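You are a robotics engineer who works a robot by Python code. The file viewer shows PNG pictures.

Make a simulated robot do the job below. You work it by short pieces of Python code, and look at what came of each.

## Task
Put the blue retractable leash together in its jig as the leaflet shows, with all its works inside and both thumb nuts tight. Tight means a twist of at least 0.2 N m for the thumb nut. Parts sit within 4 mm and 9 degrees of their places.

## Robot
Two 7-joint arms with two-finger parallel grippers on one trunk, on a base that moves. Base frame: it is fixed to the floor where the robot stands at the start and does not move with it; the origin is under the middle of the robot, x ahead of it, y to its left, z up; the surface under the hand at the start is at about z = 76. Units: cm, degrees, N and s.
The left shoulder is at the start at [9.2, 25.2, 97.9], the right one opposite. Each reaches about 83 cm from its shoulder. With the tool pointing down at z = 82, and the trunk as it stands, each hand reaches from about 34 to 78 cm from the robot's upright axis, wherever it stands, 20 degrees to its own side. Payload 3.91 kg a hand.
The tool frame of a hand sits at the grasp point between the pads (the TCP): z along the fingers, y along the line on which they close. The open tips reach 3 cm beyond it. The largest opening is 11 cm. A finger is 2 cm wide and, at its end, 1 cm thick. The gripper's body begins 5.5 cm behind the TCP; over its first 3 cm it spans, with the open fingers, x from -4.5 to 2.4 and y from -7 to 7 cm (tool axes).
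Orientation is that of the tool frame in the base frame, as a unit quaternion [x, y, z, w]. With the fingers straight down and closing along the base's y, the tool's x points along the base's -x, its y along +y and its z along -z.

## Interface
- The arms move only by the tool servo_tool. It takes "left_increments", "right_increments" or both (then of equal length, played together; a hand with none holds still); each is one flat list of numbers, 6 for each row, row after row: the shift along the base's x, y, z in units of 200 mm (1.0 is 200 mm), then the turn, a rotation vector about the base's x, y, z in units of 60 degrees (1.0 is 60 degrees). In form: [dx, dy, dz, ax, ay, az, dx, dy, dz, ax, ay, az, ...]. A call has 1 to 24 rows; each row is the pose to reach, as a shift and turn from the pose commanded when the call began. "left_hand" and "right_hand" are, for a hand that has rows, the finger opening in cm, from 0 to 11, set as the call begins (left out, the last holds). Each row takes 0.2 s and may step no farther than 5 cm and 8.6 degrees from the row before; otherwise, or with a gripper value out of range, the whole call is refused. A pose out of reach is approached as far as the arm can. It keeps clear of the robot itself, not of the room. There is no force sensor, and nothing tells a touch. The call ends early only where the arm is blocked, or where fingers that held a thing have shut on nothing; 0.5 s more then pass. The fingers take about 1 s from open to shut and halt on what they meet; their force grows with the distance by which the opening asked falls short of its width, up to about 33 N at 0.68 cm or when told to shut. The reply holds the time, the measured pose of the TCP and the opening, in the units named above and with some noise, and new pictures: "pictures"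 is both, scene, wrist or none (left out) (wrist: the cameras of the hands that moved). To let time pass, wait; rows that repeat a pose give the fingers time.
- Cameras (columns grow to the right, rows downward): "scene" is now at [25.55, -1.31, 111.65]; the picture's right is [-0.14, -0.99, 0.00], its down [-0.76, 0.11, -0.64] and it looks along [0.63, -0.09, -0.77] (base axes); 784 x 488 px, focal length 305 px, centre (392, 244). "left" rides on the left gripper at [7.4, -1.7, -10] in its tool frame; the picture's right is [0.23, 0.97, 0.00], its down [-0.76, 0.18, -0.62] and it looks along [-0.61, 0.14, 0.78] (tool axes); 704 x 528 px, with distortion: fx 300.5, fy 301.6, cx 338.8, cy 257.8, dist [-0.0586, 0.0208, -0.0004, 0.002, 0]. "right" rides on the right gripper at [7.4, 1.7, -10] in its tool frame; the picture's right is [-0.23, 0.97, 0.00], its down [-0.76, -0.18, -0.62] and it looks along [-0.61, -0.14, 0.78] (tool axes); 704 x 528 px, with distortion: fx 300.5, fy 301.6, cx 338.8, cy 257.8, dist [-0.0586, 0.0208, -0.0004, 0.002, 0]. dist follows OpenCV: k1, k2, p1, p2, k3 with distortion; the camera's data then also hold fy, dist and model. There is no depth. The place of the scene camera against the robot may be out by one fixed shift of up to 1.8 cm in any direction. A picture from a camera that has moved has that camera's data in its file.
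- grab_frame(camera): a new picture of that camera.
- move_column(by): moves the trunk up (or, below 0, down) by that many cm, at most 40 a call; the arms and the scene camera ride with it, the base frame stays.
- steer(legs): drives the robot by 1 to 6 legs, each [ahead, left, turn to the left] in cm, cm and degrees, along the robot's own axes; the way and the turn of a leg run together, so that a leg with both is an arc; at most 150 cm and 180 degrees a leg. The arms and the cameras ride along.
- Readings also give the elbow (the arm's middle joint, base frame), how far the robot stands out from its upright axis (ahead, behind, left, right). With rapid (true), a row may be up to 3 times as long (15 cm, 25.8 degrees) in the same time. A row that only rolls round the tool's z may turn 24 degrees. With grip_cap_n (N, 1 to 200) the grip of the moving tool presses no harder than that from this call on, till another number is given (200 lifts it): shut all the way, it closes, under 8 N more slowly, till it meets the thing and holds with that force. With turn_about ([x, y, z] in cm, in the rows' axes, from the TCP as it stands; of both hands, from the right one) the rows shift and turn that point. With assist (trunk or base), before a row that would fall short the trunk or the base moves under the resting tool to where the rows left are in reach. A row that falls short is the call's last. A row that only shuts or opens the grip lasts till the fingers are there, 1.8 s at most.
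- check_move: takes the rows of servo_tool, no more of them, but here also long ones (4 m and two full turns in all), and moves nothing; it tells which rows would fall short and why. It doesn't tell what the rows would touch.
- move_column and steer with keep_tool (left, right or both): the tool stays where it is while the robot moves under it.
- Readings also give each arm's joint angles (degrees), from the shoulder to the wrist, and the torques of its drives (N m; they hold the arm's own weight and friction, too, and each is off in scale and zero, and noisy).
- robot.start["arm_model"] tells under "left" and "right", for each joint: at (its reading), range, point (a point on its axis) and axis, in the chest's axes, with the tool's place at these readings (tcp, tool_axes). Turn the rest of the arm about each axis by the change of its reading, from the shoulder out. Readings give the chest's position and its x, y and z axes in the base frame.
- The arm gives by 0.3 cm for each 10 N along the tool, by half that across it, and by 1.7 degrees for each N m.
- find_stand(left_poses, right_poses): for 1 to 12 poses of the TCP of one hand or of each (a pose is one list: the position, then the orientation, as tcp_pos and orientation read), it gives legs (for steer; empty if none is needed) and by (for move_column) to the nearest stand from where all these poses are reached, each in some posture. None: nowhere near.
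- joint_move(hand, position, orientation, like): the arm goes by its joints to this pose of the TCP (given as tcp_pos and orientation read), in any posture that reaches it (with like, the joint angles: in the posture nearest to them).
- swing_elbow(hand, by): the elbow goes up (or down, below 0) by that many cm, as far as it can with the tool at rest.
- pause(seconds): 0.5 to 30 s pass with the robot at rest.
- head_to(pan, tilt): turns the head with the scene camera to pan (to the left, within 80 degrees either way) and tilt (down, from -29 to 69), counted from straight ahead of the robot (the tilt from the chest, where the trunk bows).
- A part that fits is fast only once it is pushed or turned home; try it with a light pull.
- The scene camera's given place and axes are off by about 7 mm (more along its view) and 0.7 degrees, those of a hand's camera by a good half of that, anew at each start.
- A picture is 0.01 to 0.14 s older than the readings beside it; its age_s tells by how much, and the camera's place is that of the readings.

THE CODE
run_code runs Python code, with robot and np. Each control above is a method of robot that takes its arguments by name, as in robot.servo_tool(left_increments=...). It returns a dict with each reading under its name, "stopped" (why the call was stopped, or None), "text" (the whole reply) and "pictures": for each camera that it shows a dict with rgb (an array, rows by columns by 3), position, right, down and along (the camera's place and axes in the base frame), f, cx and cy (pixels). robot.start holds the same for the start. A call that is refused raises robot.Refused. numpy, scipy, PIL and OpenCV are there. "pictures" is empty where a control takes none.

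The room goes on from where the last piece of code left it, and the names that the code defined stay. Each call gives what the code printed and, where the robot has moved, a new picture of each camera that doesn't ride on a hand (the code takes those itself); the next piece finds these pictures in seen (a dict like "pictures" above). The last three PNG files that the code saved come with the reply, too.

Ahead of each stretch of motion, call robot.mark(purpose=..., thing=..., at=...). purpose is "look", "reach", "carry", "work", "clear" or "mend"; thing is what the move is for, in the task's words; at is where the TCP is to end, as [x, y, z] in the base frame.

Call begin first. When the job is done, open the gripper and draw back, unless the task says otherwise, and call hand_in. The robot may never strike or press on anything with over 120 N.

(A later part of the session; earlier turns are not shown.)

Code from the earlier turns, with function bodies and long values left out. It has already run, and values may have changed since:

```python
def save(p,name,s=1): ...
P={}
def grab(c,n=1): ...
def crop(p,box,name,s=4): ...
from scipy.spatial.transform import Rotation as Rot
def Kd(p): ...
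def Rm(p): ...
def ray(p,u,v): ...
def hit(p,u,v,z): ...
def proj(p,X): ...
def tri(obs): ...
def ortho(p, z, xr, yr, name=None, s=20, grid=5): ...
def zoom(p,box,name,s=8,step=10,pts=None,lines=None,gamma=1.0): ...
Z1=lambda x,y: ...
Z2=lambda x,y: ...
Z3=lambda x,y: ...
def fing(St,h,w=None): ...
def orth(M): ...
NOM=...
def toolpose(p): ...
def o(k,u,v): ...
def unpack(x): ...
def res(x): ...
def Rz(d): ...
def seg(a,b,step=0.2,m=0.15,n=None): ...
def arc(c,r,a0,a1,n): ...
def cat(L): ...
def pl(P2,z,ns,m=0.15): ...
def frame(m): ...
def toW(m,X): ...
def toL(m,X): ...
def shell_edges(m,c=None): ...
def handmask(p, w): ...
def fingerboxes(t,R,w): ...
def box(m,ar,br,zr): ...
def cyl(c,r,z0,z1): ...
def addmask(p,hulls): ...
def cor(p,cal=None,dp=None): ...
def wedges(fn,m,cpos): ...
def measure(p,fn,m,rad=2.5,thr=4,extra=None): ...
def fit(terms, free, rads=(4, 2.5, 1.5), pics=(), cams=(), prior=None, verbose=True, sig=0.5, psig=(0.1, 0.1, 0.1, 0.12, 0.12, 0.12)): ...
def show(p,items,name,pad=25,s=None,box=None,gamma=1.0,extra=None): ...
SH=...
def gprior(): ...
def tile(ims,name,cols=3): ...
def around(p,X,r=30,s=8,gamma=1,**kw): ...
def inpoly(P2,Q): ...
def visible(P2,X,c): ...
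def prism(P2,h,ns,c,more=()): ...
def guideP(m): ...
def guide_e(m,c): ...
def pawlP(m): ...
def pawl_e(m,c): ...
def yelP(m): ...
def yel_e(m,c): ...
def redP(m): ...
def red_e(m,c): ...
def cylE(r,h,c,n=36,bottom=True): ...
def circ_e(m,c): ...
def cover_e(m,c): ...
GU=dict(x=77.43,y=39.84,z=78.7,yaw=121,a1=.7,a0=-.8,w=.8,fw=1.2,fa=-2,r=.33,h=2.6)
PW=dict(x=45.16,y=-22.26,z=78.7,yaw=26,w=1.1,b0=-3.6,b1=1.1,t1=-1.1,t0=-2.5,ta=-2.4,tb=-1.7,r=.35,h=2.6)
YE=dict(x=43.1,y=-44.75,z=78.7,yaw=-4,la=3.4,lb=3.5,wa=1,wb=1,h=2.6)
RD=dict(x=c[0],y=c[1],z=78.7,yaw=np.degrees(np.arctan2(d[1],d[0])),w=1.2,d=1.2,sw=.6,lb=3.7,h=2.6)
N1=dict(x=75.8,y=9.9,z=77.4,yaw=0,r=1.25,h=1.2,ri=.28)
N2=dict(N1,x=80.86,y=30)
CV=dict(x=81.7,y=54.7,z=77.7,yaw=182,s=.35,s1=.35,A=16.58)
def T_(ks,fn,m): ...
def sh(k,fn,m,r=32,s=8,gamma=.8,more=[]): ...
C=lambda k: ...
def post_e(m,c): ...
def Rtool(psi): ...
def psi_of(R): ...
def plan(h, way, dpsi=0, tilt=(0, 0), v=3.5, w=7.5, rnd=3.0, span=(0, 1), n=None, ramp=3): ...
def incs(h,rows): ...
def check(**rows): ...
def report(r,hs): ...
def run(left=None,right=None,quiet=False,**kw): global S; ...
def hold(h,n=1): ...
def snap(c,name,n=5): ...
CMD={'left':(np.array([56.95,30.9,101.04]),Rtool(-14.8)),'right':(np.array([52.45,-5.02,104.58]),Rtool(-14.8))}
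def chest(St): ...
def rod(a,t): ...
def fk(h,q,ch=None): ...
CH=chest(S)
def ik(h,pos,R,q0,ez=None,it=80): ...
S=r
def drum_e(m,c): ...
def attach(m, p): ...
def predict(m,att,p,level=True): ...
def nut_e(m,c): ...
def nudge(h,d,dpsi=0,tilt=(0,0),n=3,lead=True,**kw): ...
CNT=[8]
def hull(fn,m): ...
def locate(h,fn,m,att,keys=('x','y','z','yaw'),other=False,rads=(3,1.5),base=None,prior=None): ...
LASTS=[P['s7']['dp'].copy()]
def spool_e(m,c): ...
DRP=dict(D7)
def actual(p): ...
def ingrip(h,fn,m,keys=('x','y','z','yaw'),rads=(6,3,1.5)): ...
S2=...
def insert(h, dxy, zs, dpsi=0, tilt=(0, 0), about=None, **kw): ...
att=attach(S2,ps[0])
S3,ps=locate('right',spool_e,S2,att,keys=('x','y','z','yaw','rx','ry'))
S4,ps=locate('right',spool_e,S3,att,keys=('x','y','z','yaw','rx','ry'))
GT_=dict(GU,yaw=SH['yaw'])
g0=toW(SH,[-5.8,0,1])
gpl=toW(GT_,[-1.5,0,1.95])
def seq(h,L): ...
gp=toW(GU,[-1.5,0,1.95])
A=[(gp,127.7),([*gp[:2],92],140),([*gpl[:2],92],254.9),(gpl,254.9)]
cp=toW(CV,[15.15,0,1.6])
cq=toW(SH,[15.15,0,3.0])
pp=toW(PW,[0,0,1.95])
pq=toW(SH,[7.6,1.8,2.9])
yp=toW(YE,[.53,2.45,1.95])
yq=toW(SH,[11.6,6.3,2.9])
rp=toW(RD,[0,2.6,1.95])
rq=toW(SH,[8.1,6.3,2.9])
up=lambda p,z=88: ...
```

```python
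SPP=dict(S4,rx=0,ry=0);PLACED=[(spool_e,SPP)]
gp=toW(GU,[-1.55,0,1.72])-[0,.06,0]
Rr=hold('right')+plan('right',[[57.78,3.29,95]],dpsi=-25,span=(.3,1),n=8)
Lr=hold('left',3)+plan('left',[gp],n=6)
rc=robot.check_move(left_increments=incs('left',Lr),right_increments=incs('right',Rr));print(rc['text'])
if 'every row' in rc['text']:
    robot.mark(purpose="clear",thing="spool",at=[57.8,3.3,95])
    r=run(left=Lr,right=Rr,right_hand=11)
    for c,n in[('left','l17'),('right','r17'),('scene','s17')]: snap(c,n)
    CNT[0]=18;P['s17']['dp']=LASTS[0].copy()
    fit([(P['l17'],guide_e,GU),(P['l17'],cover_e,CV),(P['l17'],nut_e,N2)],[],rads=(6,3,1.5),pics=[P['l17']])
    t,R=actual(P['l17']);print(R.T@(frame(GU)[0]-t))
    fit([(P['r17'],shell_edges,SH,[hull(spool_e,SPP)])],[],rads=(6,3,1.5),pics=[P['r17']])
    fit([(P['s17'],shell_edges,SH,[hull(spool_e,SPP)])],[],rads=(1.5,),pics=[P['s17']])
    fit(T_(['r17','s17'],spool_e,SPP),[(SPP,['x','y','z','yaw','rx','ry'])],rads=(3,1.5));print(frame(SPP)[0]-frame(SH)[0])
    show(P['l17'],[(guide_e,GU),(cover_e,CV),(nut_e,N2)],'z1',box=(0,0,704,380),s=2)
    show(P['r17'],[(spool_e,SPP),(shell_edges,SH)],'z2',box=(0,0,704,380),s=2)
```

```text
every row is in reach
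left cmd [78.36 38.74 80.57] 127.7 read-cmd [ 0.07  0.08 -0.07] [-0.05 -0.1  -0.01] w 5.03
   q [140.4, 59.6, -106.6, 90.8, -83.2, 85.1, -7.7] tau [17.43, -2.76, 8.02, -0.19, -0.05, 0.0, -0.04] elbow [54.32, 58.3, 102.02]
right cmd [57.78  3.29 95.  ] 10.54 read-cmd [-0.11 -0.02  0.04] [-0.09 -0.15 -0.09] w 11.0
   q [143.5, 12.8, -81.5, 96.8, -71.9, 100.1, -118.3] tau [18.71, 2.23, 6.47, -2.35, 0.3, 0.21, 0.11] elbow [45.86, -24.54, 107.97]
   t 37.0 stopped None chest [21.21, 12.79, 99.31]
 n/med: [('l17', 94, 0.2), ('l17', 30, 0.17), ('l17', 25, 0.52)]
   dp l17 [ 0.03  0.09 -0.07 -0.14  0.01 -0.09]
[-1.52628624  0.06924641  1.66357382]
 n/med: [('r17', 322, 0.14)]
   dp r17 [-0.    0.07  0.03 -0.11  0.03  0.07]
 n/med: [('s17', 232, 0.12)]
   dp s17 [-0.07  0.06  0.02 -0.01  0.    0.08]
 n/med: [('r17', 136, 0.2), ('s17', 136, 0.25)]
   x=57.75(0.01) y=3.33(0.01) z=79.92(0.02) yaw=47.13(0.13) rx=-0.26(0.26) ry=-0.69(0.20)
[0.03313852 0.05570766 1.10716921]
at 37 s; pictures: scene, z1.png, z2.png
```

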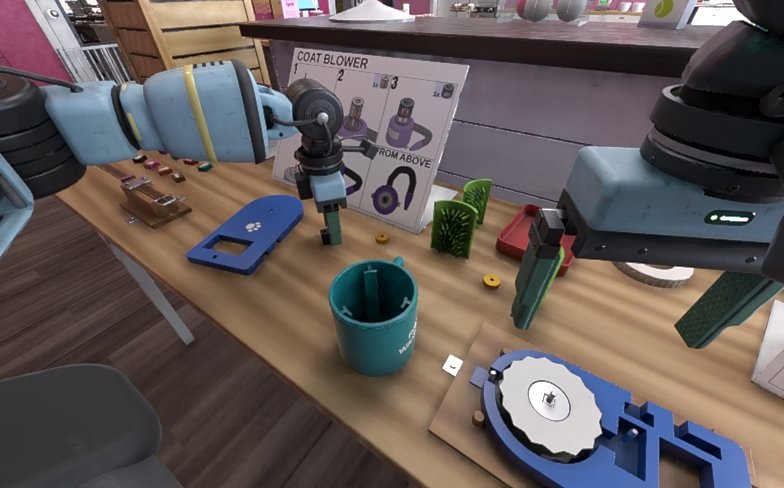

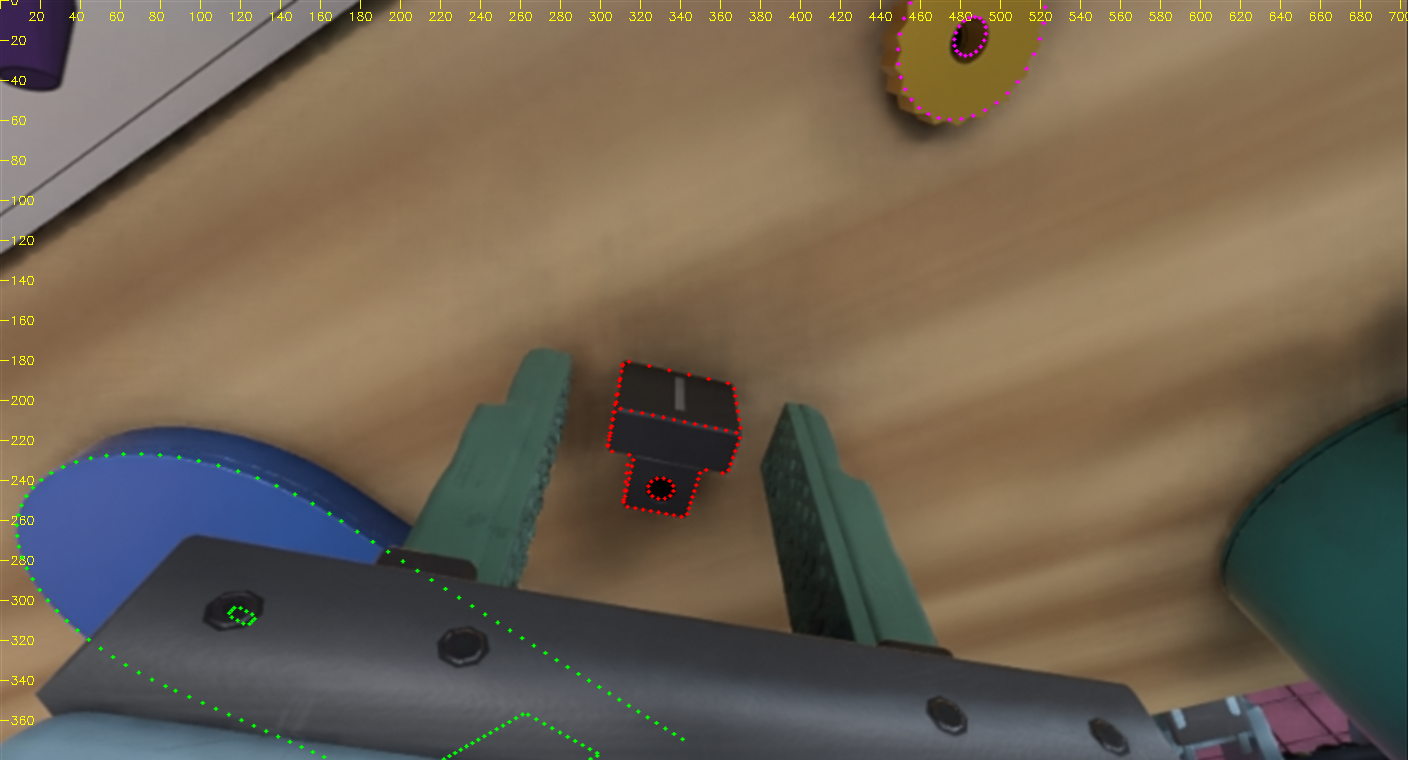

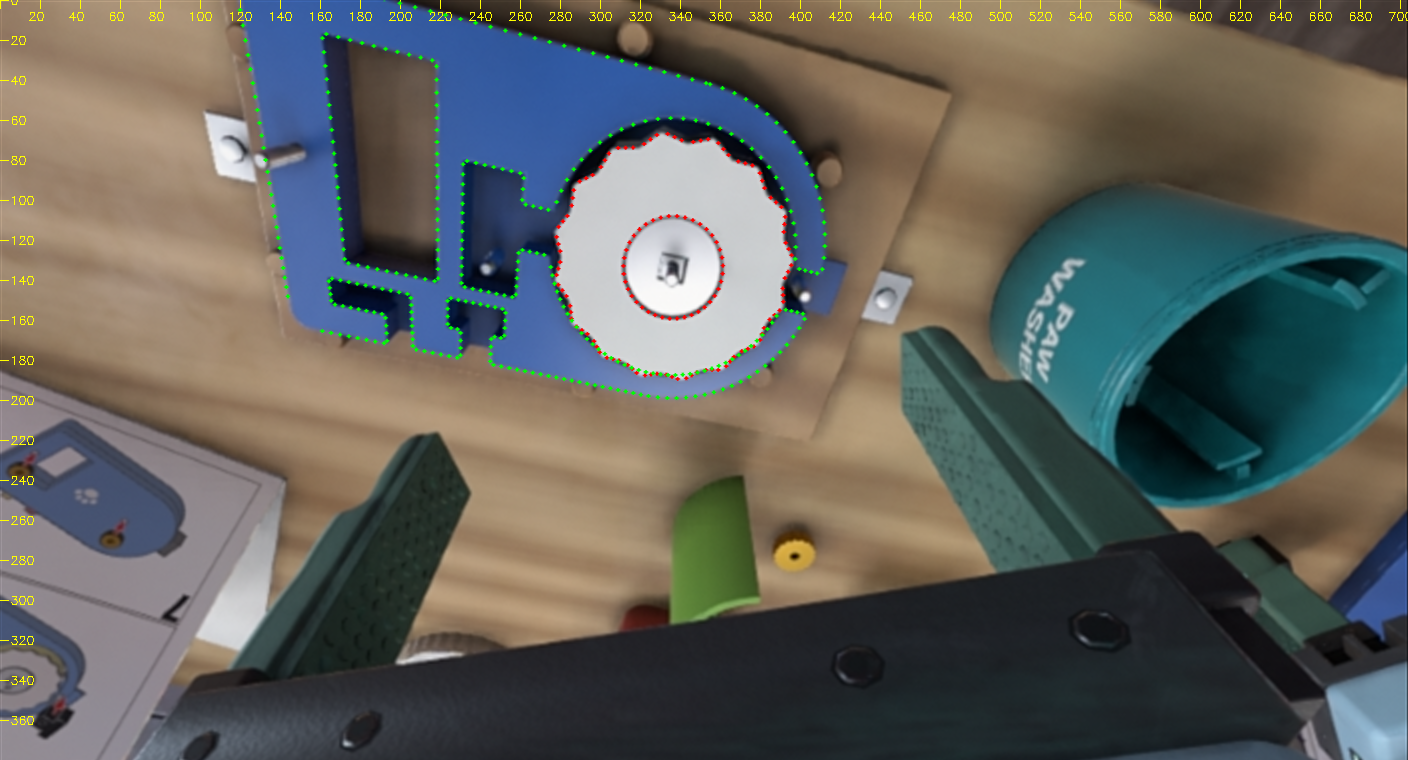

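```python
SPP.update(rx=0,ry=0,z=79.88)
robot.mark(purpose="reach",thing="cord guide",at=CMD['left'][0].tolist())
r=run(left=hold('left'),left_hand=0,grip_cap_n=20)
G1,attG,p=ingrip('left',guide_e,GU,rads=(3,2,1.5))
if 2.6<r['left_grip_width']<3.1:
    robot.mark(purpose="carry",thing="cord guide",at=gpl.tolist())
    r=run(left=plan('left',[[77.5,37.8,93]],dpsi=35,span=(.15,1),n=8))
    r=robot.steer(legs=[[-6,-18,0]]);print(r['text'])
    def rebase(r,old):
        global S,CH
        a=np.array(old['robot x, y, heading']);b=np.array(r['robot x, y, heading']);dR=Rot.from_euler('z',b[2]-a[2],degrees=True)
        for h in CMD:
            p=dR.apply(CMD[h][0]-[a[0],a[1],0])+[b[0],b[1],0];CMD[h]=(p,dR*CMD[h][1])
        S=r;CH=chest(r);report(r,CMD)
    rebase(r,S)
    seq('left',[([*gpl[:2],92],254.9),(gpl,254.9)])
    snap('right','r19');CNT[0]=20
    show(P['r19'],[(shell_edges,SH),(pawl_e,PW)],'z2',box=(0,0,704,380),s=2)
```

```text
left cmd [78.36 38.74 80.57] 127.7 read-cmd [ 0.07  0.08 -0.05] [-0.05 -0.1  -0.01] w 2.93
   q [140.4, 59.6, -106.6, 90.8, -83.2, 85.1, -7.7] tau [16.78, -3.36, 7.7, -0.35, -0.08, 0.0, -0.06] elbow [54.32, 58.3, 102.02]
   t 38.3 stopped None chest [21.2, 12.78, 99.31]
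 n/med: [('l18', 58, 0.2)]
   x=77.51(0.02) y=39.97(0.02) z=78.95(0.05) yaw=127.66(0.46)
in tool [-1.493 -0.027  1.633] yaw-psi 0.14
left cmd [77.5 37.8 93. ] 162.7 read-cmd [-0.11 -0.02  0.07] [-0.   -0.   -0.08] w 2.93
   q [153.1, 56.6, -103.6, 87.7, -76.0, 99.2, 27.9] tau [16.81, -5.01, 7.62, -0.95, -0.07, 0.02, -0.07] elbow [54.05, 57.17, 106.48]
   t 40.3 stopped None chest [21.3, 12.83, 99.1]
time_s: 42.8
left_tcp_pos: [67.07, 21.83, 93.01]
left_orientation: [0.988, -0.152, 0.0, 0.0]
left_grip_width: 2.93
left_joint angles: [153.1, 56.7, -103.6, 87.7, -76.1, 99.1, 27.8]
left_joint torques: [16.77, -5.26, 7.48, -0.91, -0.13, 0.01, -0.04]
left_elbow: [43.93, 41.39, 106.16]
right_tcp_pos: [47.28, -12.71, 95.2]
right_orientation: [-0.091, 0.996, -0.003, -0.002]
right_grip_width: 11.0
right_joint angles: [143.7, 12.7, -81.4, 96.7, -71.8, 100.2, -118.4]
right_joint torques: [18.06, 2.9, 6.34, -1.99, 0.15, 0.14, 0.17]
right_elbow: [35.38, -40.46, 107.74]
trunk travel left (down, up): [-23.8, 27.7]
robot x, y, heading: [3.42, -1.06, -15.0]
stands out: [65.7, 32.2, 58.5, 35.6]
chest position: [10.87, -3.34, 99.12]
chest axes: [[0.7733, -0.2049, -0.6], [0.2562, 0.9666, 0.0002], [0.5799, -0.1539, 0.8]]
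head pan, tilt: [33.1, 39.5]
left cmd [66.68 21.92 93.  ] 162.5 read-cmd [ 0.39 -0.09  0.01] [-0.   -0.    0.01] w 2.93
   q [153.1, 56.7, -103.6, 87.7, -76.1, 99.1, 27.8] tau [16.77, -5.26, 7.48, -0.91, -0.13, 0.01, -0.04] elbow [43.93, 41.39, 106.16]
right cmd [ 46.84 -12.52  95.  ] 10.34 read-cmd [ 0.44 -0.19  0.2 ] [-0.09 -0.15  0.11] w 11.0
   q [143.7, 12.7, -81.4, 96.7, -71.8, 100.2, -118.4] tau [18.06, 2.9, 6.34, -1.99, 0.15, 0.14, 0.17] elbow [35.38, -40.46, 107.74]
   t 42.8 stopped None chest [10.87, -3.34, 99.12]
left every row is in reach
at 43 s; pictures: scene, z2.png
```

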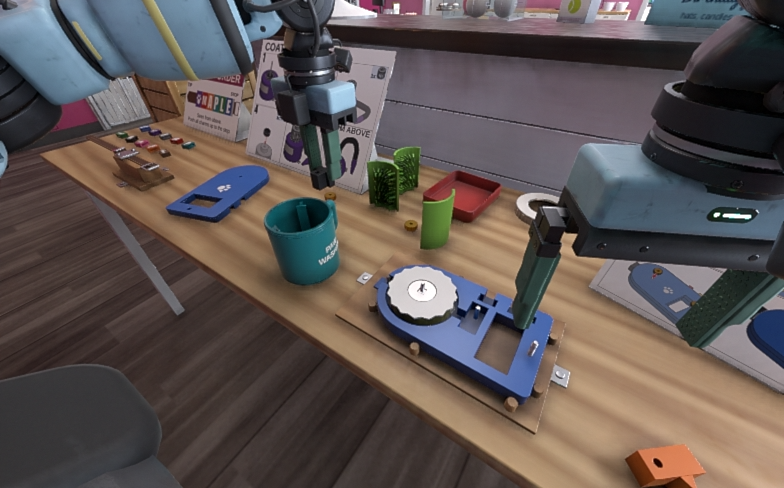

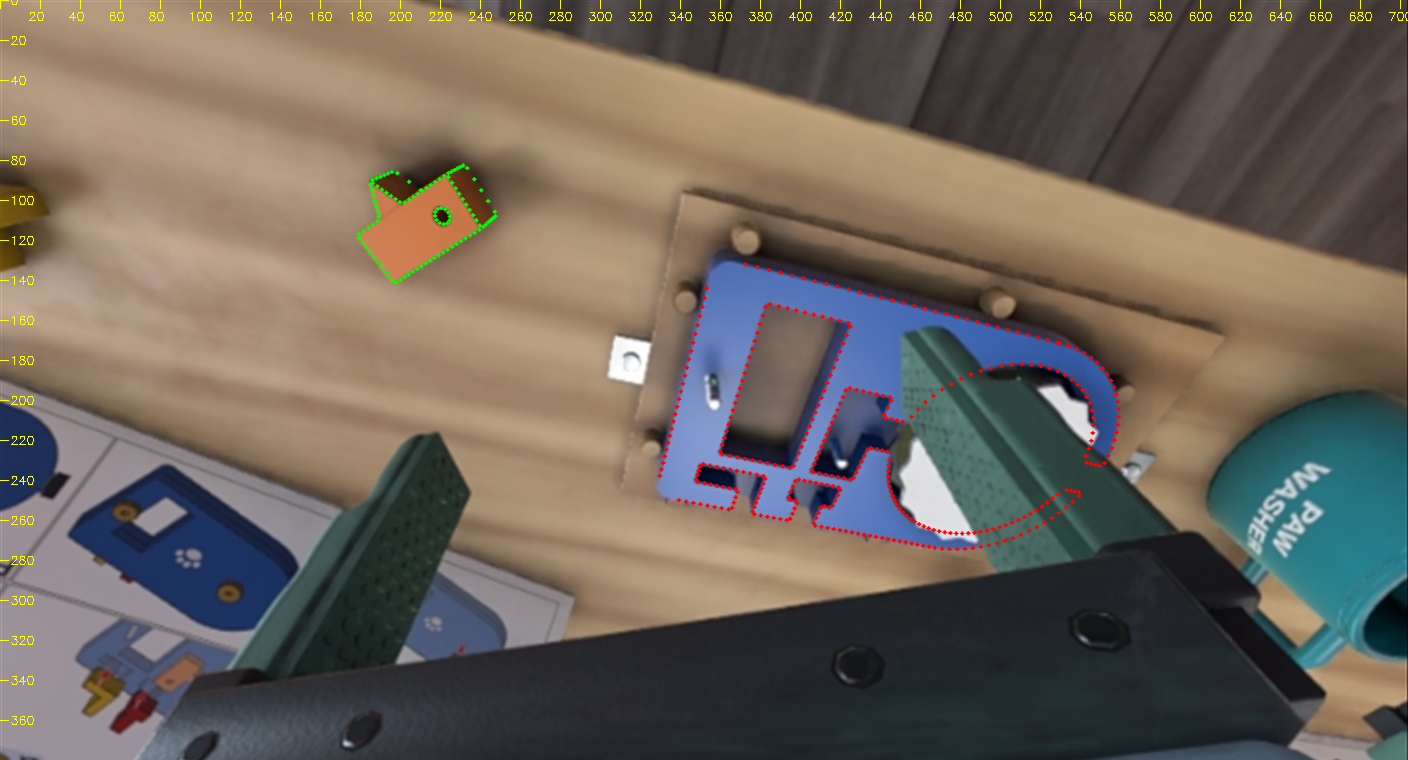

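```python
fit([(P['r19'],shell_edges,SH,[hull(spool_e,SPP)]),(P['r19'],pawl_e,PW)],[],rads=(3,1.5),pics=[P['r19']])
print(actual(P['r19'])[0])
CMD['left']=(np.array([67.08,21.8,93.0]),CMD['left'][1]);CMD['right']=(np.array([47.3,-12.68,95.05]),CMD['right'][1])
def virt(h,pos,psi):
    t,Rc=NOM[h];R=Rtool(psi).as_matrix();M=Rc@R.T;p={k:v for k,v in P[h[0]+'3'].items() if k in('f','fy','cx','cy','dist','cam')}
    p.update(position=np.array(pos)+R@t,right=M[0],down=M[1],along=M[2]);return cor(p)
print(proj(virt('right',[46.3,-16,95],5),[toW(SH,[-5.8,0,3.7]),toW(SH,[-7.8,1.5,3.7]),toW(SH,[-5.8,0,0])]))
def target(h,m,p,X,yaw):
    # tool position and turn that bring the held part m (seen in picture p) to X, yaw
    t,R=actual(p);d=(yaw-m['yaw']+180)%360-180
    return np.array(X)+Rz(d)@(t-frame(m)[0]),psi_of(Rot.from_matrix(R))+d
gt,ga=target('left',G1,P['l18'],toW(SH,[-5.8,0,.6+.45+2.55]),SH['yaw']);print(gt,ga)
Lr=plan('left',[[gt[0],gt[1],93],gt],dpsi=ga-psi_of(CMD['left'][1]),rnd=4,span=(0,.8),w=8,v=3)
Rr=plan('right',[[46.3,-16,95]],dpsi=-5.3,n=6);Rr+=[Rr[-1]]*(len(Lr)-len(Rr));print(len(Lr))
rc=robot.check_move(left_increments=incs('left',Lr),right_increments=incs('right',Rr));print(rc['text'])
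if 'every row' in rc['text']:
    r=run(left=Lr,right=Rr,right_hand=4.5)
    LASTS[0]=np.zeros(6)
    G2,ps=locate('left',guide_e,G1,attG,other=True)
    print(toL(SH,frame(G2)[0])-[-5.8,0,0],frame(G2)[0]-toW(SH,[-5.8,0,0]))
    tile([sh(p['name'],guide_e,G2,64,4,more=[(shell_edges,SH)],gamma=.6) for p in ps],'z1');save(ps[0],'z2',2)
```

```text
n/med: [('r19', 283, 0.08), ('r19', 107, 0.13)]
   dp r19 [ 0.    0.   -0.04  0.06 -0.01  0.01]
[ 47.35889245 -12.71171213  95.12904529]
[[611.27903176 247.15017225]
 [618.89361014 261.23138524]
 [586.63507215 226.21504464]]
[59.65324054 10.30342852 84.04631091] 254.76412130125786
17
every row is in reach
left cmd [59.65 10.3  84.05] -105.24 read-cmd [ 0.08 -0.03  0.01] [-0.23  0.11  0.21] w 2.93
   q [148.1, 50.4, -108.5, 108.1, -77.7, 84.0, 144.7] tau [16.34, -3.43, 7.51, -0.77, -0.12, 0.0, -0.01] elbow [46.57, 37.94, 105.5]
right cmd [ 46.3 -16.   95. ] 5.04 read-cmd [-0.04 -0.01  0.02] [ 0.12 -0.15  0.01] w 4.57
   q [143.4, 18.8, -81.0, 101.8, -71.3, 100.5, -114.0] tau [17.72, 1.7, 6.39, -2.04, 0.15, 0.21, 0.13] elbow [33.84, -43.67, 107.5]
   t 46.7 stopped None chest [10.87, -3.34, 99.11]
 n/med: [('l20', 15, 0.11)]
   dp l20 [ 0.09 -0.01 -0.04  0.01 -0.04  0.04]
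 n/med: [('s20', 281, 0.11)]
   dp s20 [-0.01  0.04  0.01 -0.02  0.02  0.02]
 n/med: [('r20', 181, 0.11)]
   dp r20 [ 0.01  0.1   0.05  0.   -0.03  0.02]
predicted [59.39   8.89  82.357] -104.97
 n/med: [('l20', 58, 0.26), ('s20', 45, 0.24), ('r20', 60, 0.23)]
   x=59.37(0.01) y=8.78(0.01) z=82.22(0.01) yaw=-104.91(0.38)
tool seen - cmd [ 0.14  0.02 -0.06]
[0.05373597 0.15671278 3.41289014] [ 0.13730277 -0.09270599  3.41289014]
at 47 s; pictures: scene, z1.png, z2.png
```

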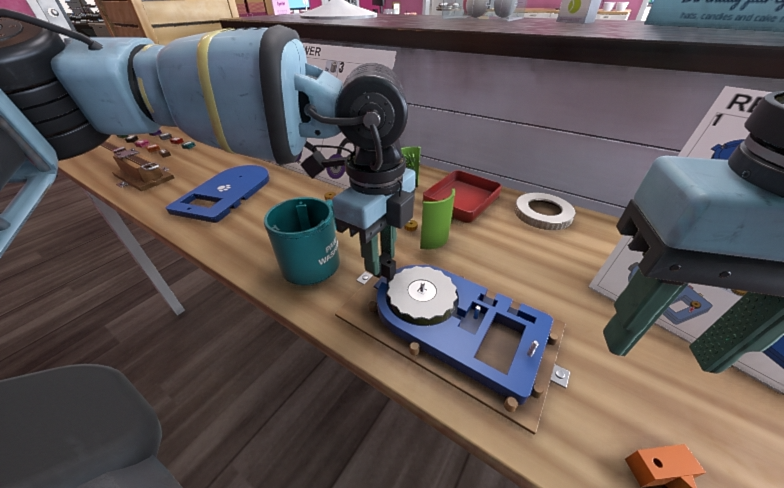

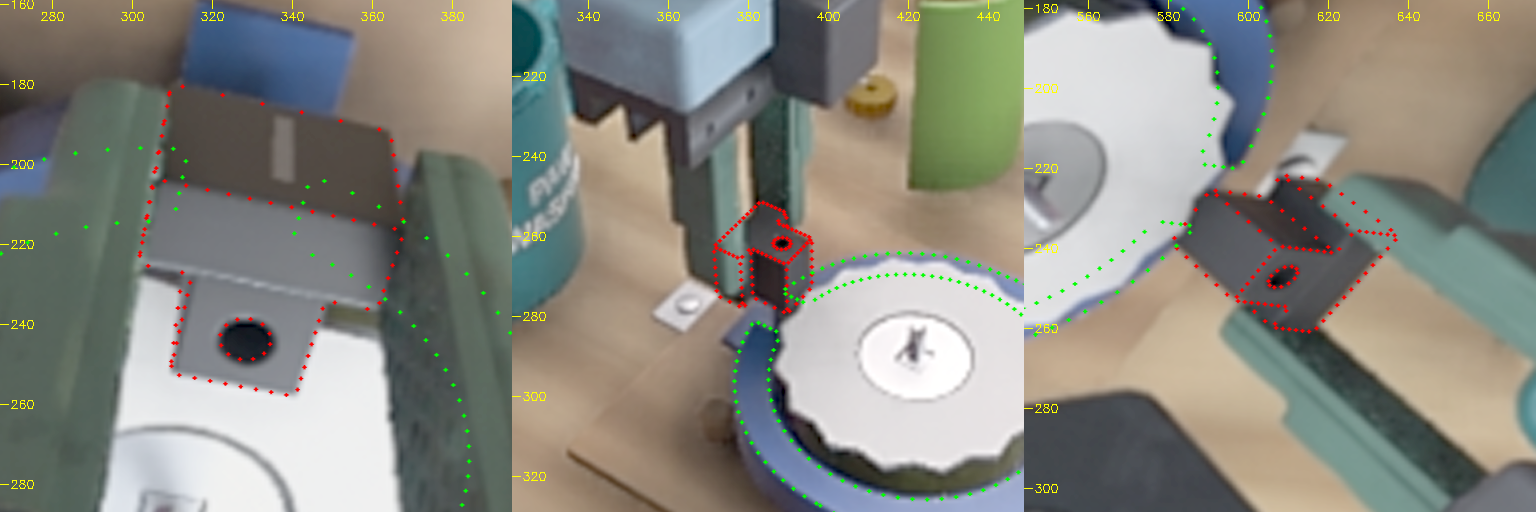

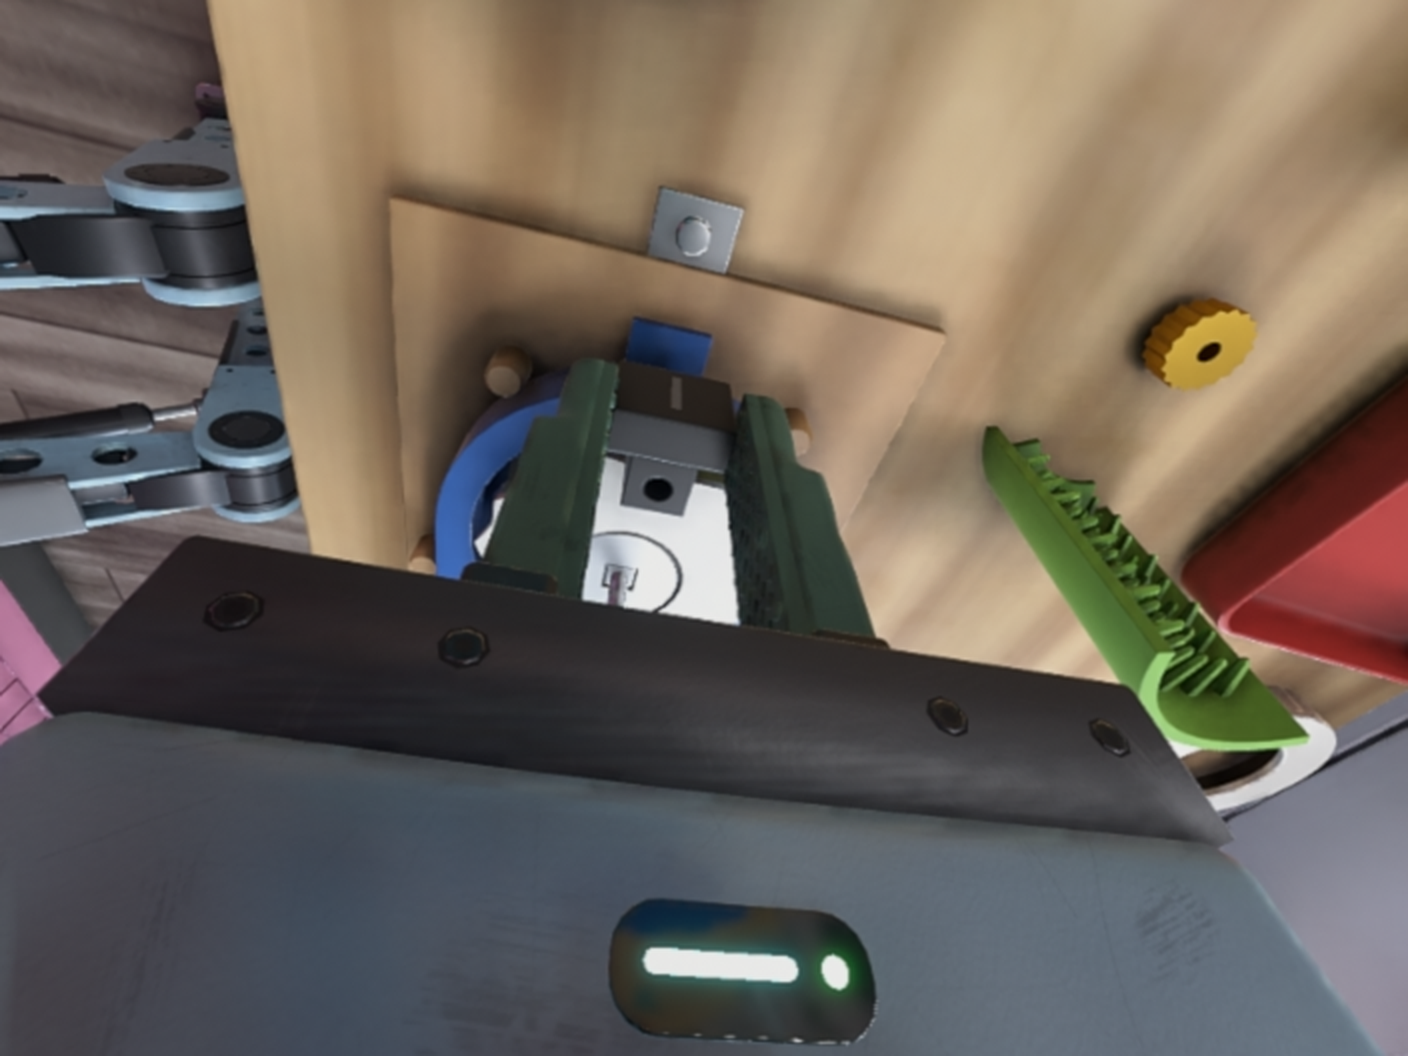

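```python
for nm,ob in {'c1':[('l20',195.3,99.3),('l3',171,60),('r17',474,46)],'c2':[('l20',472,166.3),('r17',404,220)],'mt':[('l20',330.5,93.5),('l3',193.5,134.5),('r17',455,140)]}.items():
    X,e=tri([(C(k),u,v) for k,u,v in ob]);print(nm,toL(SH,X).round(2),e)
def jig_e(m,c):
    zp=m['zp'];L=[seg([m['ja'],m['jb0'],zp],[m['ja'],m['jb1'],zp],n=40)]
    L+=pl([(-6.6,-m['tb']),(m['ta'],-m['tb']),(m['ta'],m['tb']),(-6.6,m['tb'])],m['zt'],[5,10,5])
    L+=pl([(m['ja']-.3,m['mb0']),(m['ma'],m['mb0']),(m['ma'],m['mb1']),(m['ja']-.3,m['mb1'])],m['zm'],[7,9,7])
    return cat(L)
PINS={}
for nm,c,kk in[('g',[-5.8,0,.6],['r17','r16','l3','r3','s11','s3']),('p',[7.6,1.8,.6],['r17','r16','r15','r14','r3','s11','l7','r19']),('s1',[0,0,2.5],['l3','r3','s3','l9','l10','r14']),('s2',[15.2,-1,2.4],['r3','r17','r19','r20','s1','s2','s20'])]:
    X=toW(SH,c);m=dict(x=X[0],y=X[1],z=X[2],yaw=0,r=.26);PINS[nm]=m
    fit(T_(kk,circ_e,m),[(m,['x','y','z','r'])],rads=(2,1.5));print(nm,toL(SH,frame(m)[0]).round(3))
```

```text
c1 [-9.41 -8.19 -2.26] [array([0.2, 0. ]), array([-0.2, -0.5]), array([-0. ,  0.6])]
c2 [-9.47  8.21 -2.22] [array([-0., -0.]), array([-0.,  0.])]
mt [-11.26  -1.06  -2.48] [array([0.6, 0.5]), array([ 0., -0.]), array([ 0.3, -0.3])]
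 n/med: [('r17', 60, 0.1), ('r16', 60, 0.2), ('l3', 60, 0.1), ('r3', 60, 0.1), ('s11', 60, 0.49), ('s3', 60, 0.41)]
   x=59.25(0.01) y=8.89(0.00) z=79.41(0.01) r=0.20(0.00)
g [-5.827  0.014  0.597]
 n/med: [('r17', 60, 0.12), ('r16', 60, 0.09), ('r15', 60, 0.04), ('r14', 60, 0.06), ('r3', 60, 0.06), ('s11', 60, 0.09), ('l7', 60, 0.11), ('r19', 60, 0.16)]
   x=57.48(0.01) y=-4.53(0.00) z=79.43(0.01) r=0.19(0.00)
p [7.597 1.803 0.622]
 n/med: [('l3', 60, 0.09), ('r3', 60, 0.12), ('s3', 60, 0.08), ('l9', 60, 0.06), ('l10', 60, 0.3), ('r14', 60, 0.09)]
   x=57.72(0.00) y=3.29(0.00) z=81.42(0.01) r=0.21(0.00)
s1 [-0.014 -0.001  2.61 ]
 n/med: [('r3', 60, 0.14), ('r17', 60, 0.14), ('r19', 60, 0.15), ('r20', 0, None), ('s1', 60, 0.14), ('s2', 60, 0.08), ('s20', 60, 0.08)]
   x=52.79(0.01) y=-11.14(0.01) z=81.43(0.01) r=0.20(0.00)
s2 [15.2   -1.001  2.615]
at 47 s; pictures: none, as the robot has not moved
```

```python
JG=dict(x=SH['x'],y=SH['y'],z=SH['z'],yaw=SH['yaw'],ja=-9.42,jb0=-8,jb1=8,zp=-2.22,ta=-7.8,tb=1.2,zt=-1.62,ma=-11.2,mb0=-1.05,mb1=1.05,zm=-2.5)
P['r16']['w']=9.55
fit([(P[k],jig_e,JG,[hull(spool_e,SPP)] if k in('r17','s17') else None) for k in['r17','l3','r3','s3','s17','s2']],[(JG,['ja','zp','ta','tb','zt','ma','mb0','mb1','zm'])],rads=(2,1.5))
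def ring_e(m,c): return arc([0,0,0],m['ri']+.01,0,354,60)
oc=[hull(guide_e,G2)]
pL=ps[0]
fit([(pL,jig_e,JG,oc),(pL,shell_edges,SH,oc+[hull(spool_e,SPP)]),(pL,nut_e,N1,oc)],[],rads=(4,2,1.5),pics=[pL])
G2=predict(G1,attG,pL);print('pred',toL(SH,frame(G2)[0]))
for sub in(ps,ps[1:],ps[:2],ps[::2]):
    M=dict(G2);fit([(p,guide_e,M) for p in sub],[(M,['x','y','z','yaw'])],rads=(2.5,1.5));print(toL(SH,frame(M)[0])-[-5.8,0,0],frame(M)[0]-toW(SH,[-5.8,0,0]))
    if sub is ps: G3=M
show(pL,[(jig_e,JG),(shell_edges,SH),(guide_e,G3),(ring_e,SPP)],'z1',box=(180,80,490,320),s=4);
```

```text
n/med: [('r17', 83, 0.2), ('l3', 69, 0.14), ('r3', 83, 0.18), ('s3', 83, 0.18), ('s17', 83, 0.17), ('s2', 80, 0.14)]
   ja=-9.47(0.01) zp=-2.04(0.02) ta=-7.80(0.01) tb=1.17(0.01) zt=-1.58(0.01) ma=-11.30(0.01) mb0=-1.13(0.01) mb1=1.17(0.02) zm=-2.34(0.02)
 n/med: [('l20', 81, 0.18), ('l20', 14, 0.22), ('l20', 54, 0.13)]
   dp l20 [ 0.08 -0.04 -0.03  0.03  0.04  0.11]
pred [-5.82695753  0.13785113  3.54644081]
 n/med: [('l20', 58, 0.25), ('s20', 45, 0.24), ('r20', 61, 0.23)]
   x=59.35(0.01) y=8.76(0.01) z=82.24(0.01) yaw=-104.80(0.37)
[0.07455576 0.14312239 3.4295725 ] [ 0.11875785 -0.10926644  3.4295725 ]
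 n/med: [('s20', 46, 0.2), ('r20', 61, 0.22)]
   x=59.38(0.03) y=8.80(0.03) z=82.20(0.03) yaw=-105.00(0.70)
[0.03417702 0.15997241 3.3919946 ] [ 0.14554517 -0.07467156  3.3919946 ]
 n/med: [('l20', 58, 0.26), ('s20', 44, 0.2)]
   x=59.35(0.01) y=8.77(0.01) z=82.26(0.02) yaw=-104.70(0.42)
[0.06462905 0.14149507 3.44549385] [ 0.11977274 -0.09925855  3.44549385]
 n/med: [('l20', 58, 0.24), ('r20', 61, 0.23)]
   x=59.35(0.01) y=8.76(0.01) z=82.24(0.01) yaw=-104.69(0.38)
[0.07611995 0.14428725 3.42935653] [ 0.119475   -0.11108007  3.42935653]
at 47 s; pictures: z1.png
```

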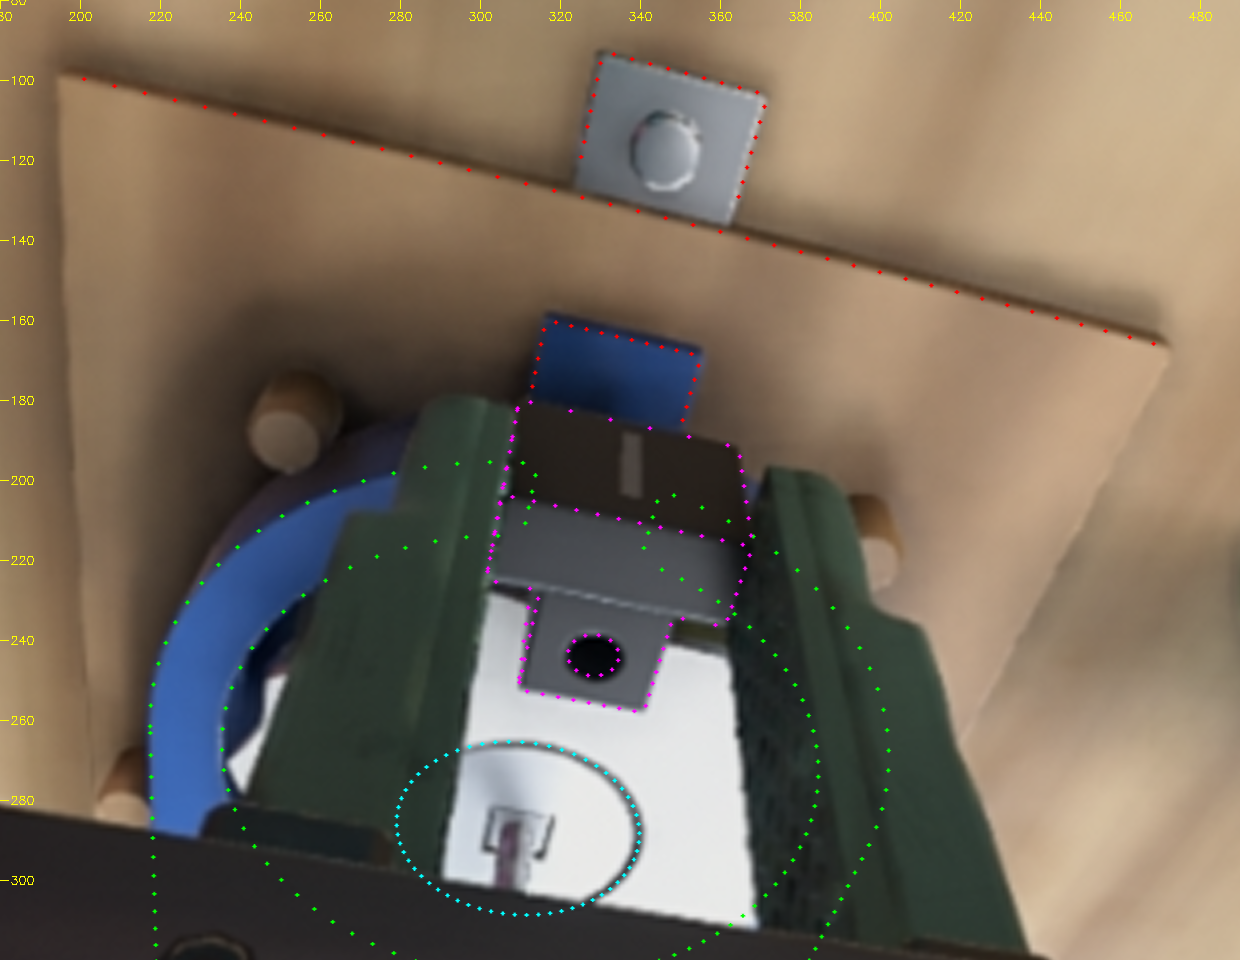

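```python
attG=attach(G3,pL)
BASE=[(shell_edges,SH),(jig_e,JG)]
insert('left',[-.095,.085],[.06,.2,.45,.75],dpsi=-.25,about=frame(G3)[0])
G4,ps=locate('left',guide_e,G3,attG,other=True,base=BASE)
print(toL(SH,frame(G4)[0])-[-5.8,0,0],frame(G4)[0]-toW(SH,[-5.8,0,0]))
tile([sh(p['name'],guide_e,G4,64,4,more=BASE,gamma=.6) for p in ps],'z1')
```

```text
left cmd [59.56 10.39 83.3 ] -105.49 read-cmd [ 0.16  0.07 -0.04] [-0.14  0.18 -0.04] w 2.93
   q [147.3, 50.6, -108.7, 108.4, -78.4, 83.4, 144.4] tau [16.68, -2.67, 7.64, -0.74, -0.11, -0.02, -0.04] elbow [46.47, 38.19, 105.13]
   t 47.7 stopped None chest [10.87, -3.34, 99.11]
 n/med: [('l21', 13, 0.27), ('l21', 72, 0.17)]
   dp l21 [ 0.13  0.01  0.06  0.02 -0.08  0.09]
 n/med: [('s21', 277, 0.11), ('s21', 36, 0.17)]
   dp s21 [-0.    0.05 -0.01 -0.06  0.02  0.05]
 n/med: [('r21', 179, 0.11), ('r21', 26, 0.26)]
   dp r21 [ 0.01  0.15  0.07 -0.09 -0.03  0.01]
predicted [59.299  8.889 81.537] -105.26
 n/med: [('l21', 59, 0.26), ('s21', 45, 0.26), ('r21', 60, 0.29)]
   x=59.30(0.01) y=8.88(0.01) z=81.52(0.01) yaw=-105.26(0.40)
tool seen - cmd [ 0.16  0.03 -0.01]
[-0.02397213  0.061268    2.71188568] [0.06539748 0.00718337 2.71188568]
at 48 s; pictures: scene, z1.png
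```

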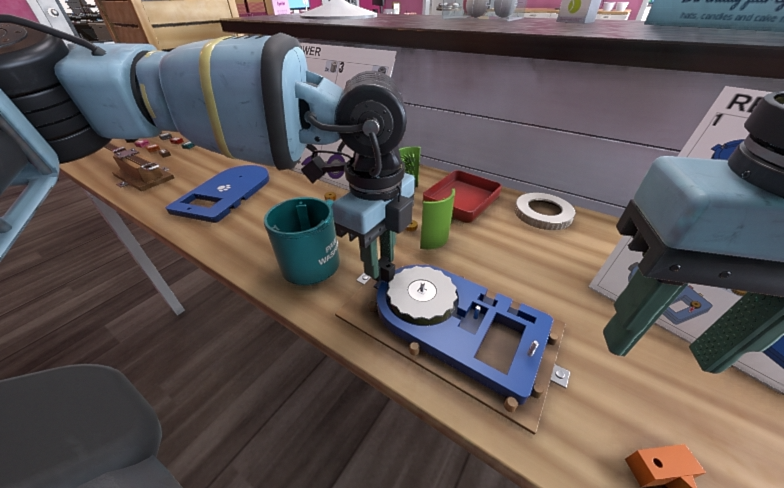

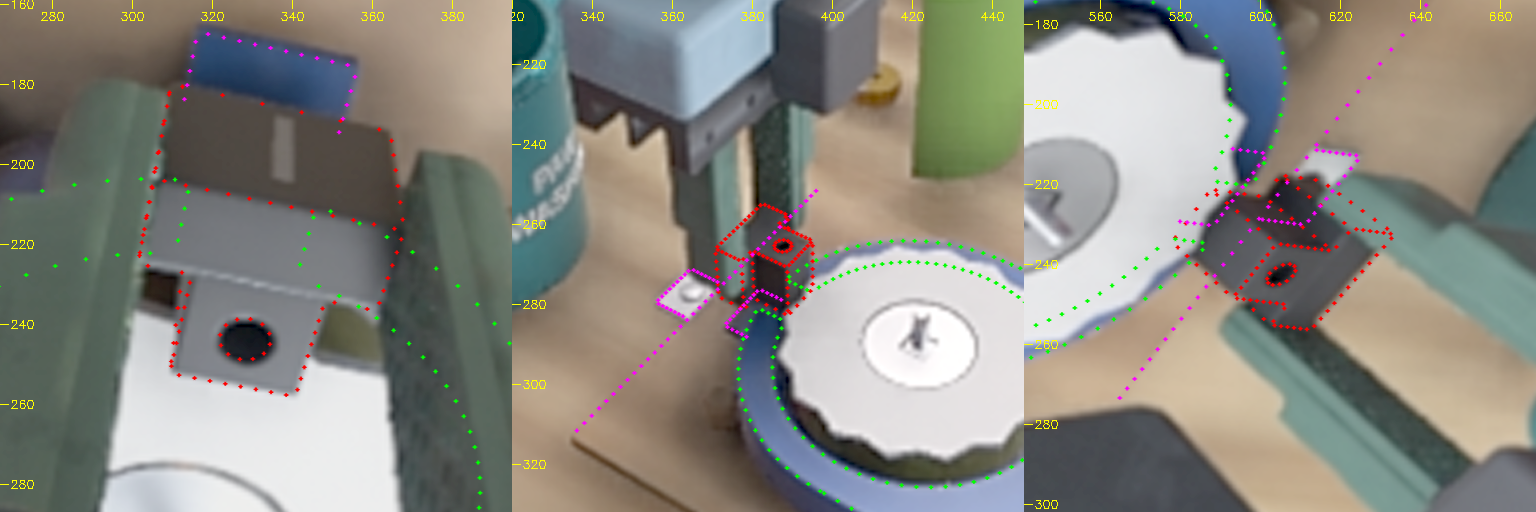

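```python
insert('left',[-.055,0],[.1,.4,.9,1.4,1.7,1.8])
G5,ps=locate('left',guide_e,G4,attG,other=True,base=BASE,rads=(2,1.5))
print(toL(SH,frame(G5)[0])-[-5.8,0,0],frame(G5)[0]-toW(SH,[-5.8,0,0]))
tile([sh(p['name'],guide_e,G5,64,4,more=BASE,gamma=.6) for p in ps],'z1')
```

```text
left cmd [59.51 10.39 81.5 ] -105.49 read-cmd [ 0.16 -0.15  0.07] [-0.23  0.11 -0.04] w 2.93
   q [145.5, 50.7, -109.3, 108.9, -80.2, 81.7, 144.9] tau [15.09, -2.57, 6.87, -0.37, -0.17, -0.13, 0.0] elbow [46.62, 38.19, 104.41]
   t 49.1 stopped None chest [10.86, -3.34, 99.11]
 n/med: [('l22', 9, 0.46), ('l22', 63, 0.12)]
   dp l22 [ 0.08  0.02  0.08  0.01 -0.04  0.09]
 n/med: [('s22', 274, 0.11), ('s22', 17, 0.21)]
   dp s22 [-0.01  0.06 -0.03 -0.07  0.01  0.03]
 n/med: [('r22', 177, 0.11), ('r22', 16, 0.29)]
   dp r22 [ 0.01  0.15  0.06 -0.11 -0.04  0.01]
predicted [59.213  8.897 79.932] -105.31
 n/med: [('l22', 58, 0.49), ('s22', 35, 0.38), ('r22', 40, 0.23)]
   x=59.23(0.01) y=8.80(0.01) z=79.82(0.01) yaw=-106.59(0.55)
tool seen - cmd [0.14 0.05 0.18]
[0.06719968 0.01798054 1.0117807 ] [-0.00014661 -0.06956347  1.0117807 ]
at 49 s; pictures: scene, z1.png
```

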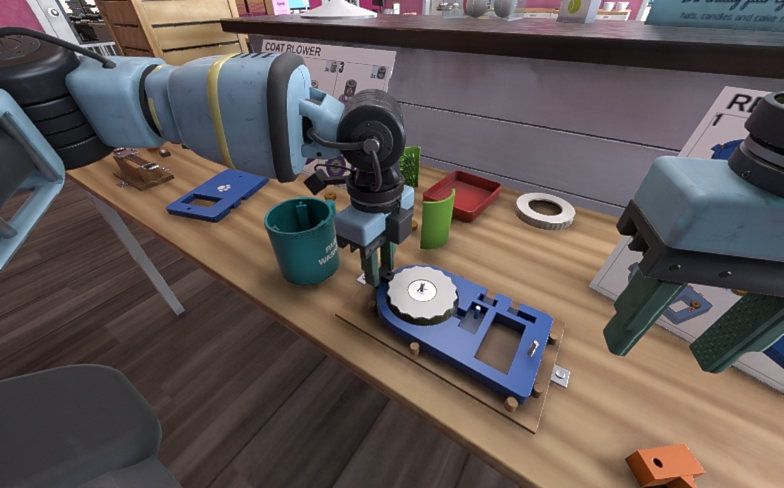

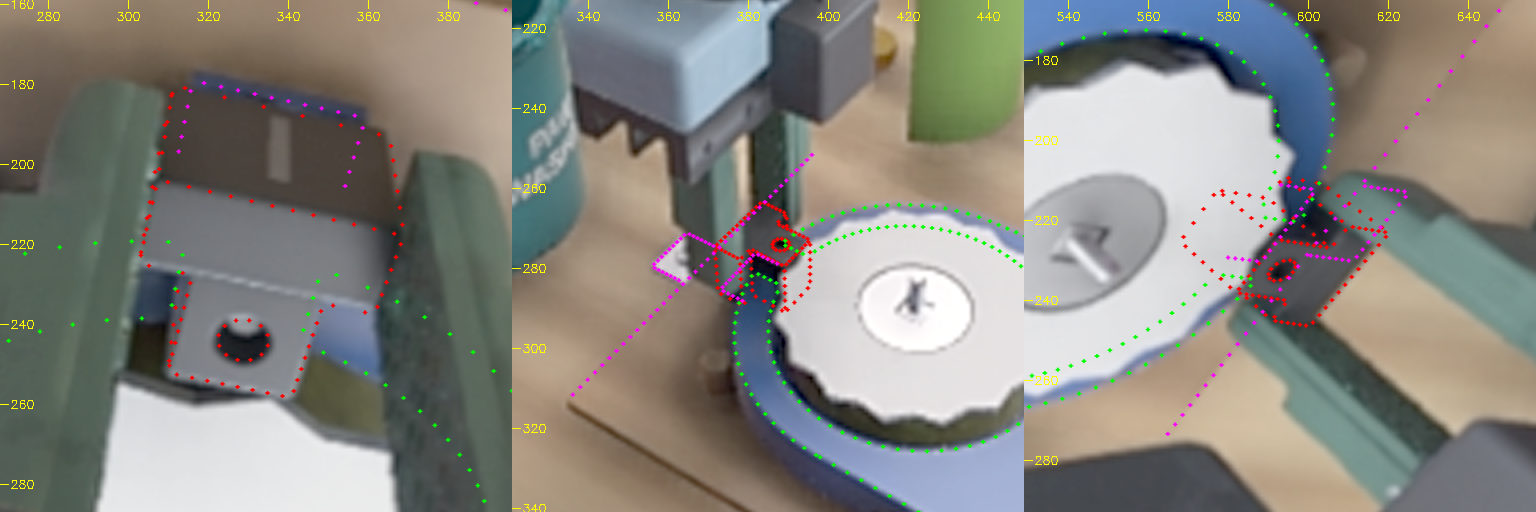

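```python
g0=toW(SH,[-5.8,0,1.0]);GUP=dict(GU,x=g0[0],y=g0[1],z=g0[2],yaw=SH['yaw']);PLACED.append((guide_e,GUP))
fit(T_(['r3','right0','s1','scene0','r19','r20','r21','s20'],pawl_e,PW),[(PW,[k for k in PW if k not in('rx','ry')])],rads=(2,1.5))
pp=toW(PW,[0,.05,1.96])-[.03,.05,.03]
Lr=hold('left')+plan('left',[[59.5,10.4,94],[60,24,96]],dpsi=-75,rnd=5,span=(.3,1),n=14)
Rr=hold('right',2)+plan('right',[[pp[0],pp[1],88],pp],dpsi=PW['yaw']-90-psi_of(CMD['right'][1]),span=(0,.8),n=13)
rc=robot.check_move(left_increments=incs('left',Lr),right_increments=incs('right',Rr));print(rc['text'])
def steps(h,rows):
    L=[CMD[h]]+rows;return round(max(np.linalg.norm(a[0]-b[0]) for a,b in zip(L,L[1:])),2),round(max(np.degrees((a[1]*b[1].inv()).magnitude()) for a,b in zip(L,L[1:])),2)
print(steps('left',Lr),steps('right',Rr))
if 'every row' in rc['text']:
    robot.mark(purpose="reach",thing="pawl",at=pp.tolist())
    r=run(left=Lr,right=Rr,left_hand=4.6)
    W1,attW,p=ingrip('right',pawl_e,PW,keys=('x','y','z','yaw'))
    show(p,[(pawl_e,W1)],'z1',box=(200,120,480,330),s=4)
    n=CNT[0];CNT[0]+=1;show(snap('left','l%d'%n),[(shell_edges,SH),(guide_e,GUP)],'z2',box=(350,100,704,380),s=4)
```

```text
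n/med: [('r3', 120, 0.12), ('right0', 122, 0.16), ('s1', 122, 0.11), ('scene0', 121, 0.13), ('r19', 107, 0.15), ('r20', 125, 0.18), ('r21', 125, 0.26), ('s20', 95, 0.15)]
   x=45.09(0.01) y=-22.20(0.01) z=78.74(0.01) yaw=24.77(0.09) w=1.14(0.00) b0=-3.75(0.01) b1=1.15(0.01) t1=-1.17(0.02) t0=-2.42(0.02) ta=-2.43(0.01) tb=-1.76(0.02) r=0.33(0.01) h=2.52(0.02)
every row is in reach
(np.float64(3.29), np.float64(8.3)) (np.float64(1.91), np.float64(7.75))
left cmd [60. 24. 96.] 179.51 read-cmd [ 0.07 -0.06  0.01] [-0.11  0.   -0.32] w 4.6
   q [156.3, 66.5, -97.3, 102.8, -73.9, 106.4, 51.9] tau [13.76, -5.89, 7.33, -0.8, -0.07, 0.1, 0.01] elbow [39.76, 45.3, 105.61]
right cmd [ 45.04 -22.21  80.67] -65.23 read-cmd [-0.04  0.03  0.02] [-0.18 -0.   -0.02] w 4.57
   q [135.6, 30.9, -96.6, 114.8, -83.8, 85.0, -46.3] tau [17.91, 0.97, 6.77, -0.68, 0.15, 0.12, 0.11] elbow [30.87, -49.52, 101.94]
   t 52.8 stopped None chest [10.87, -3.34, 99.08]
 n/med: [('r23', 121, 0.26)]
   x=45.09(0.00) y=-22.18(0.02) z=78.63(0.03) yaw=24.62(0.13)
in tool [0.021 0.007 2.039] yaw-psi 89.86
at 53 s; pictures: scene, z1.png, z2.png
```

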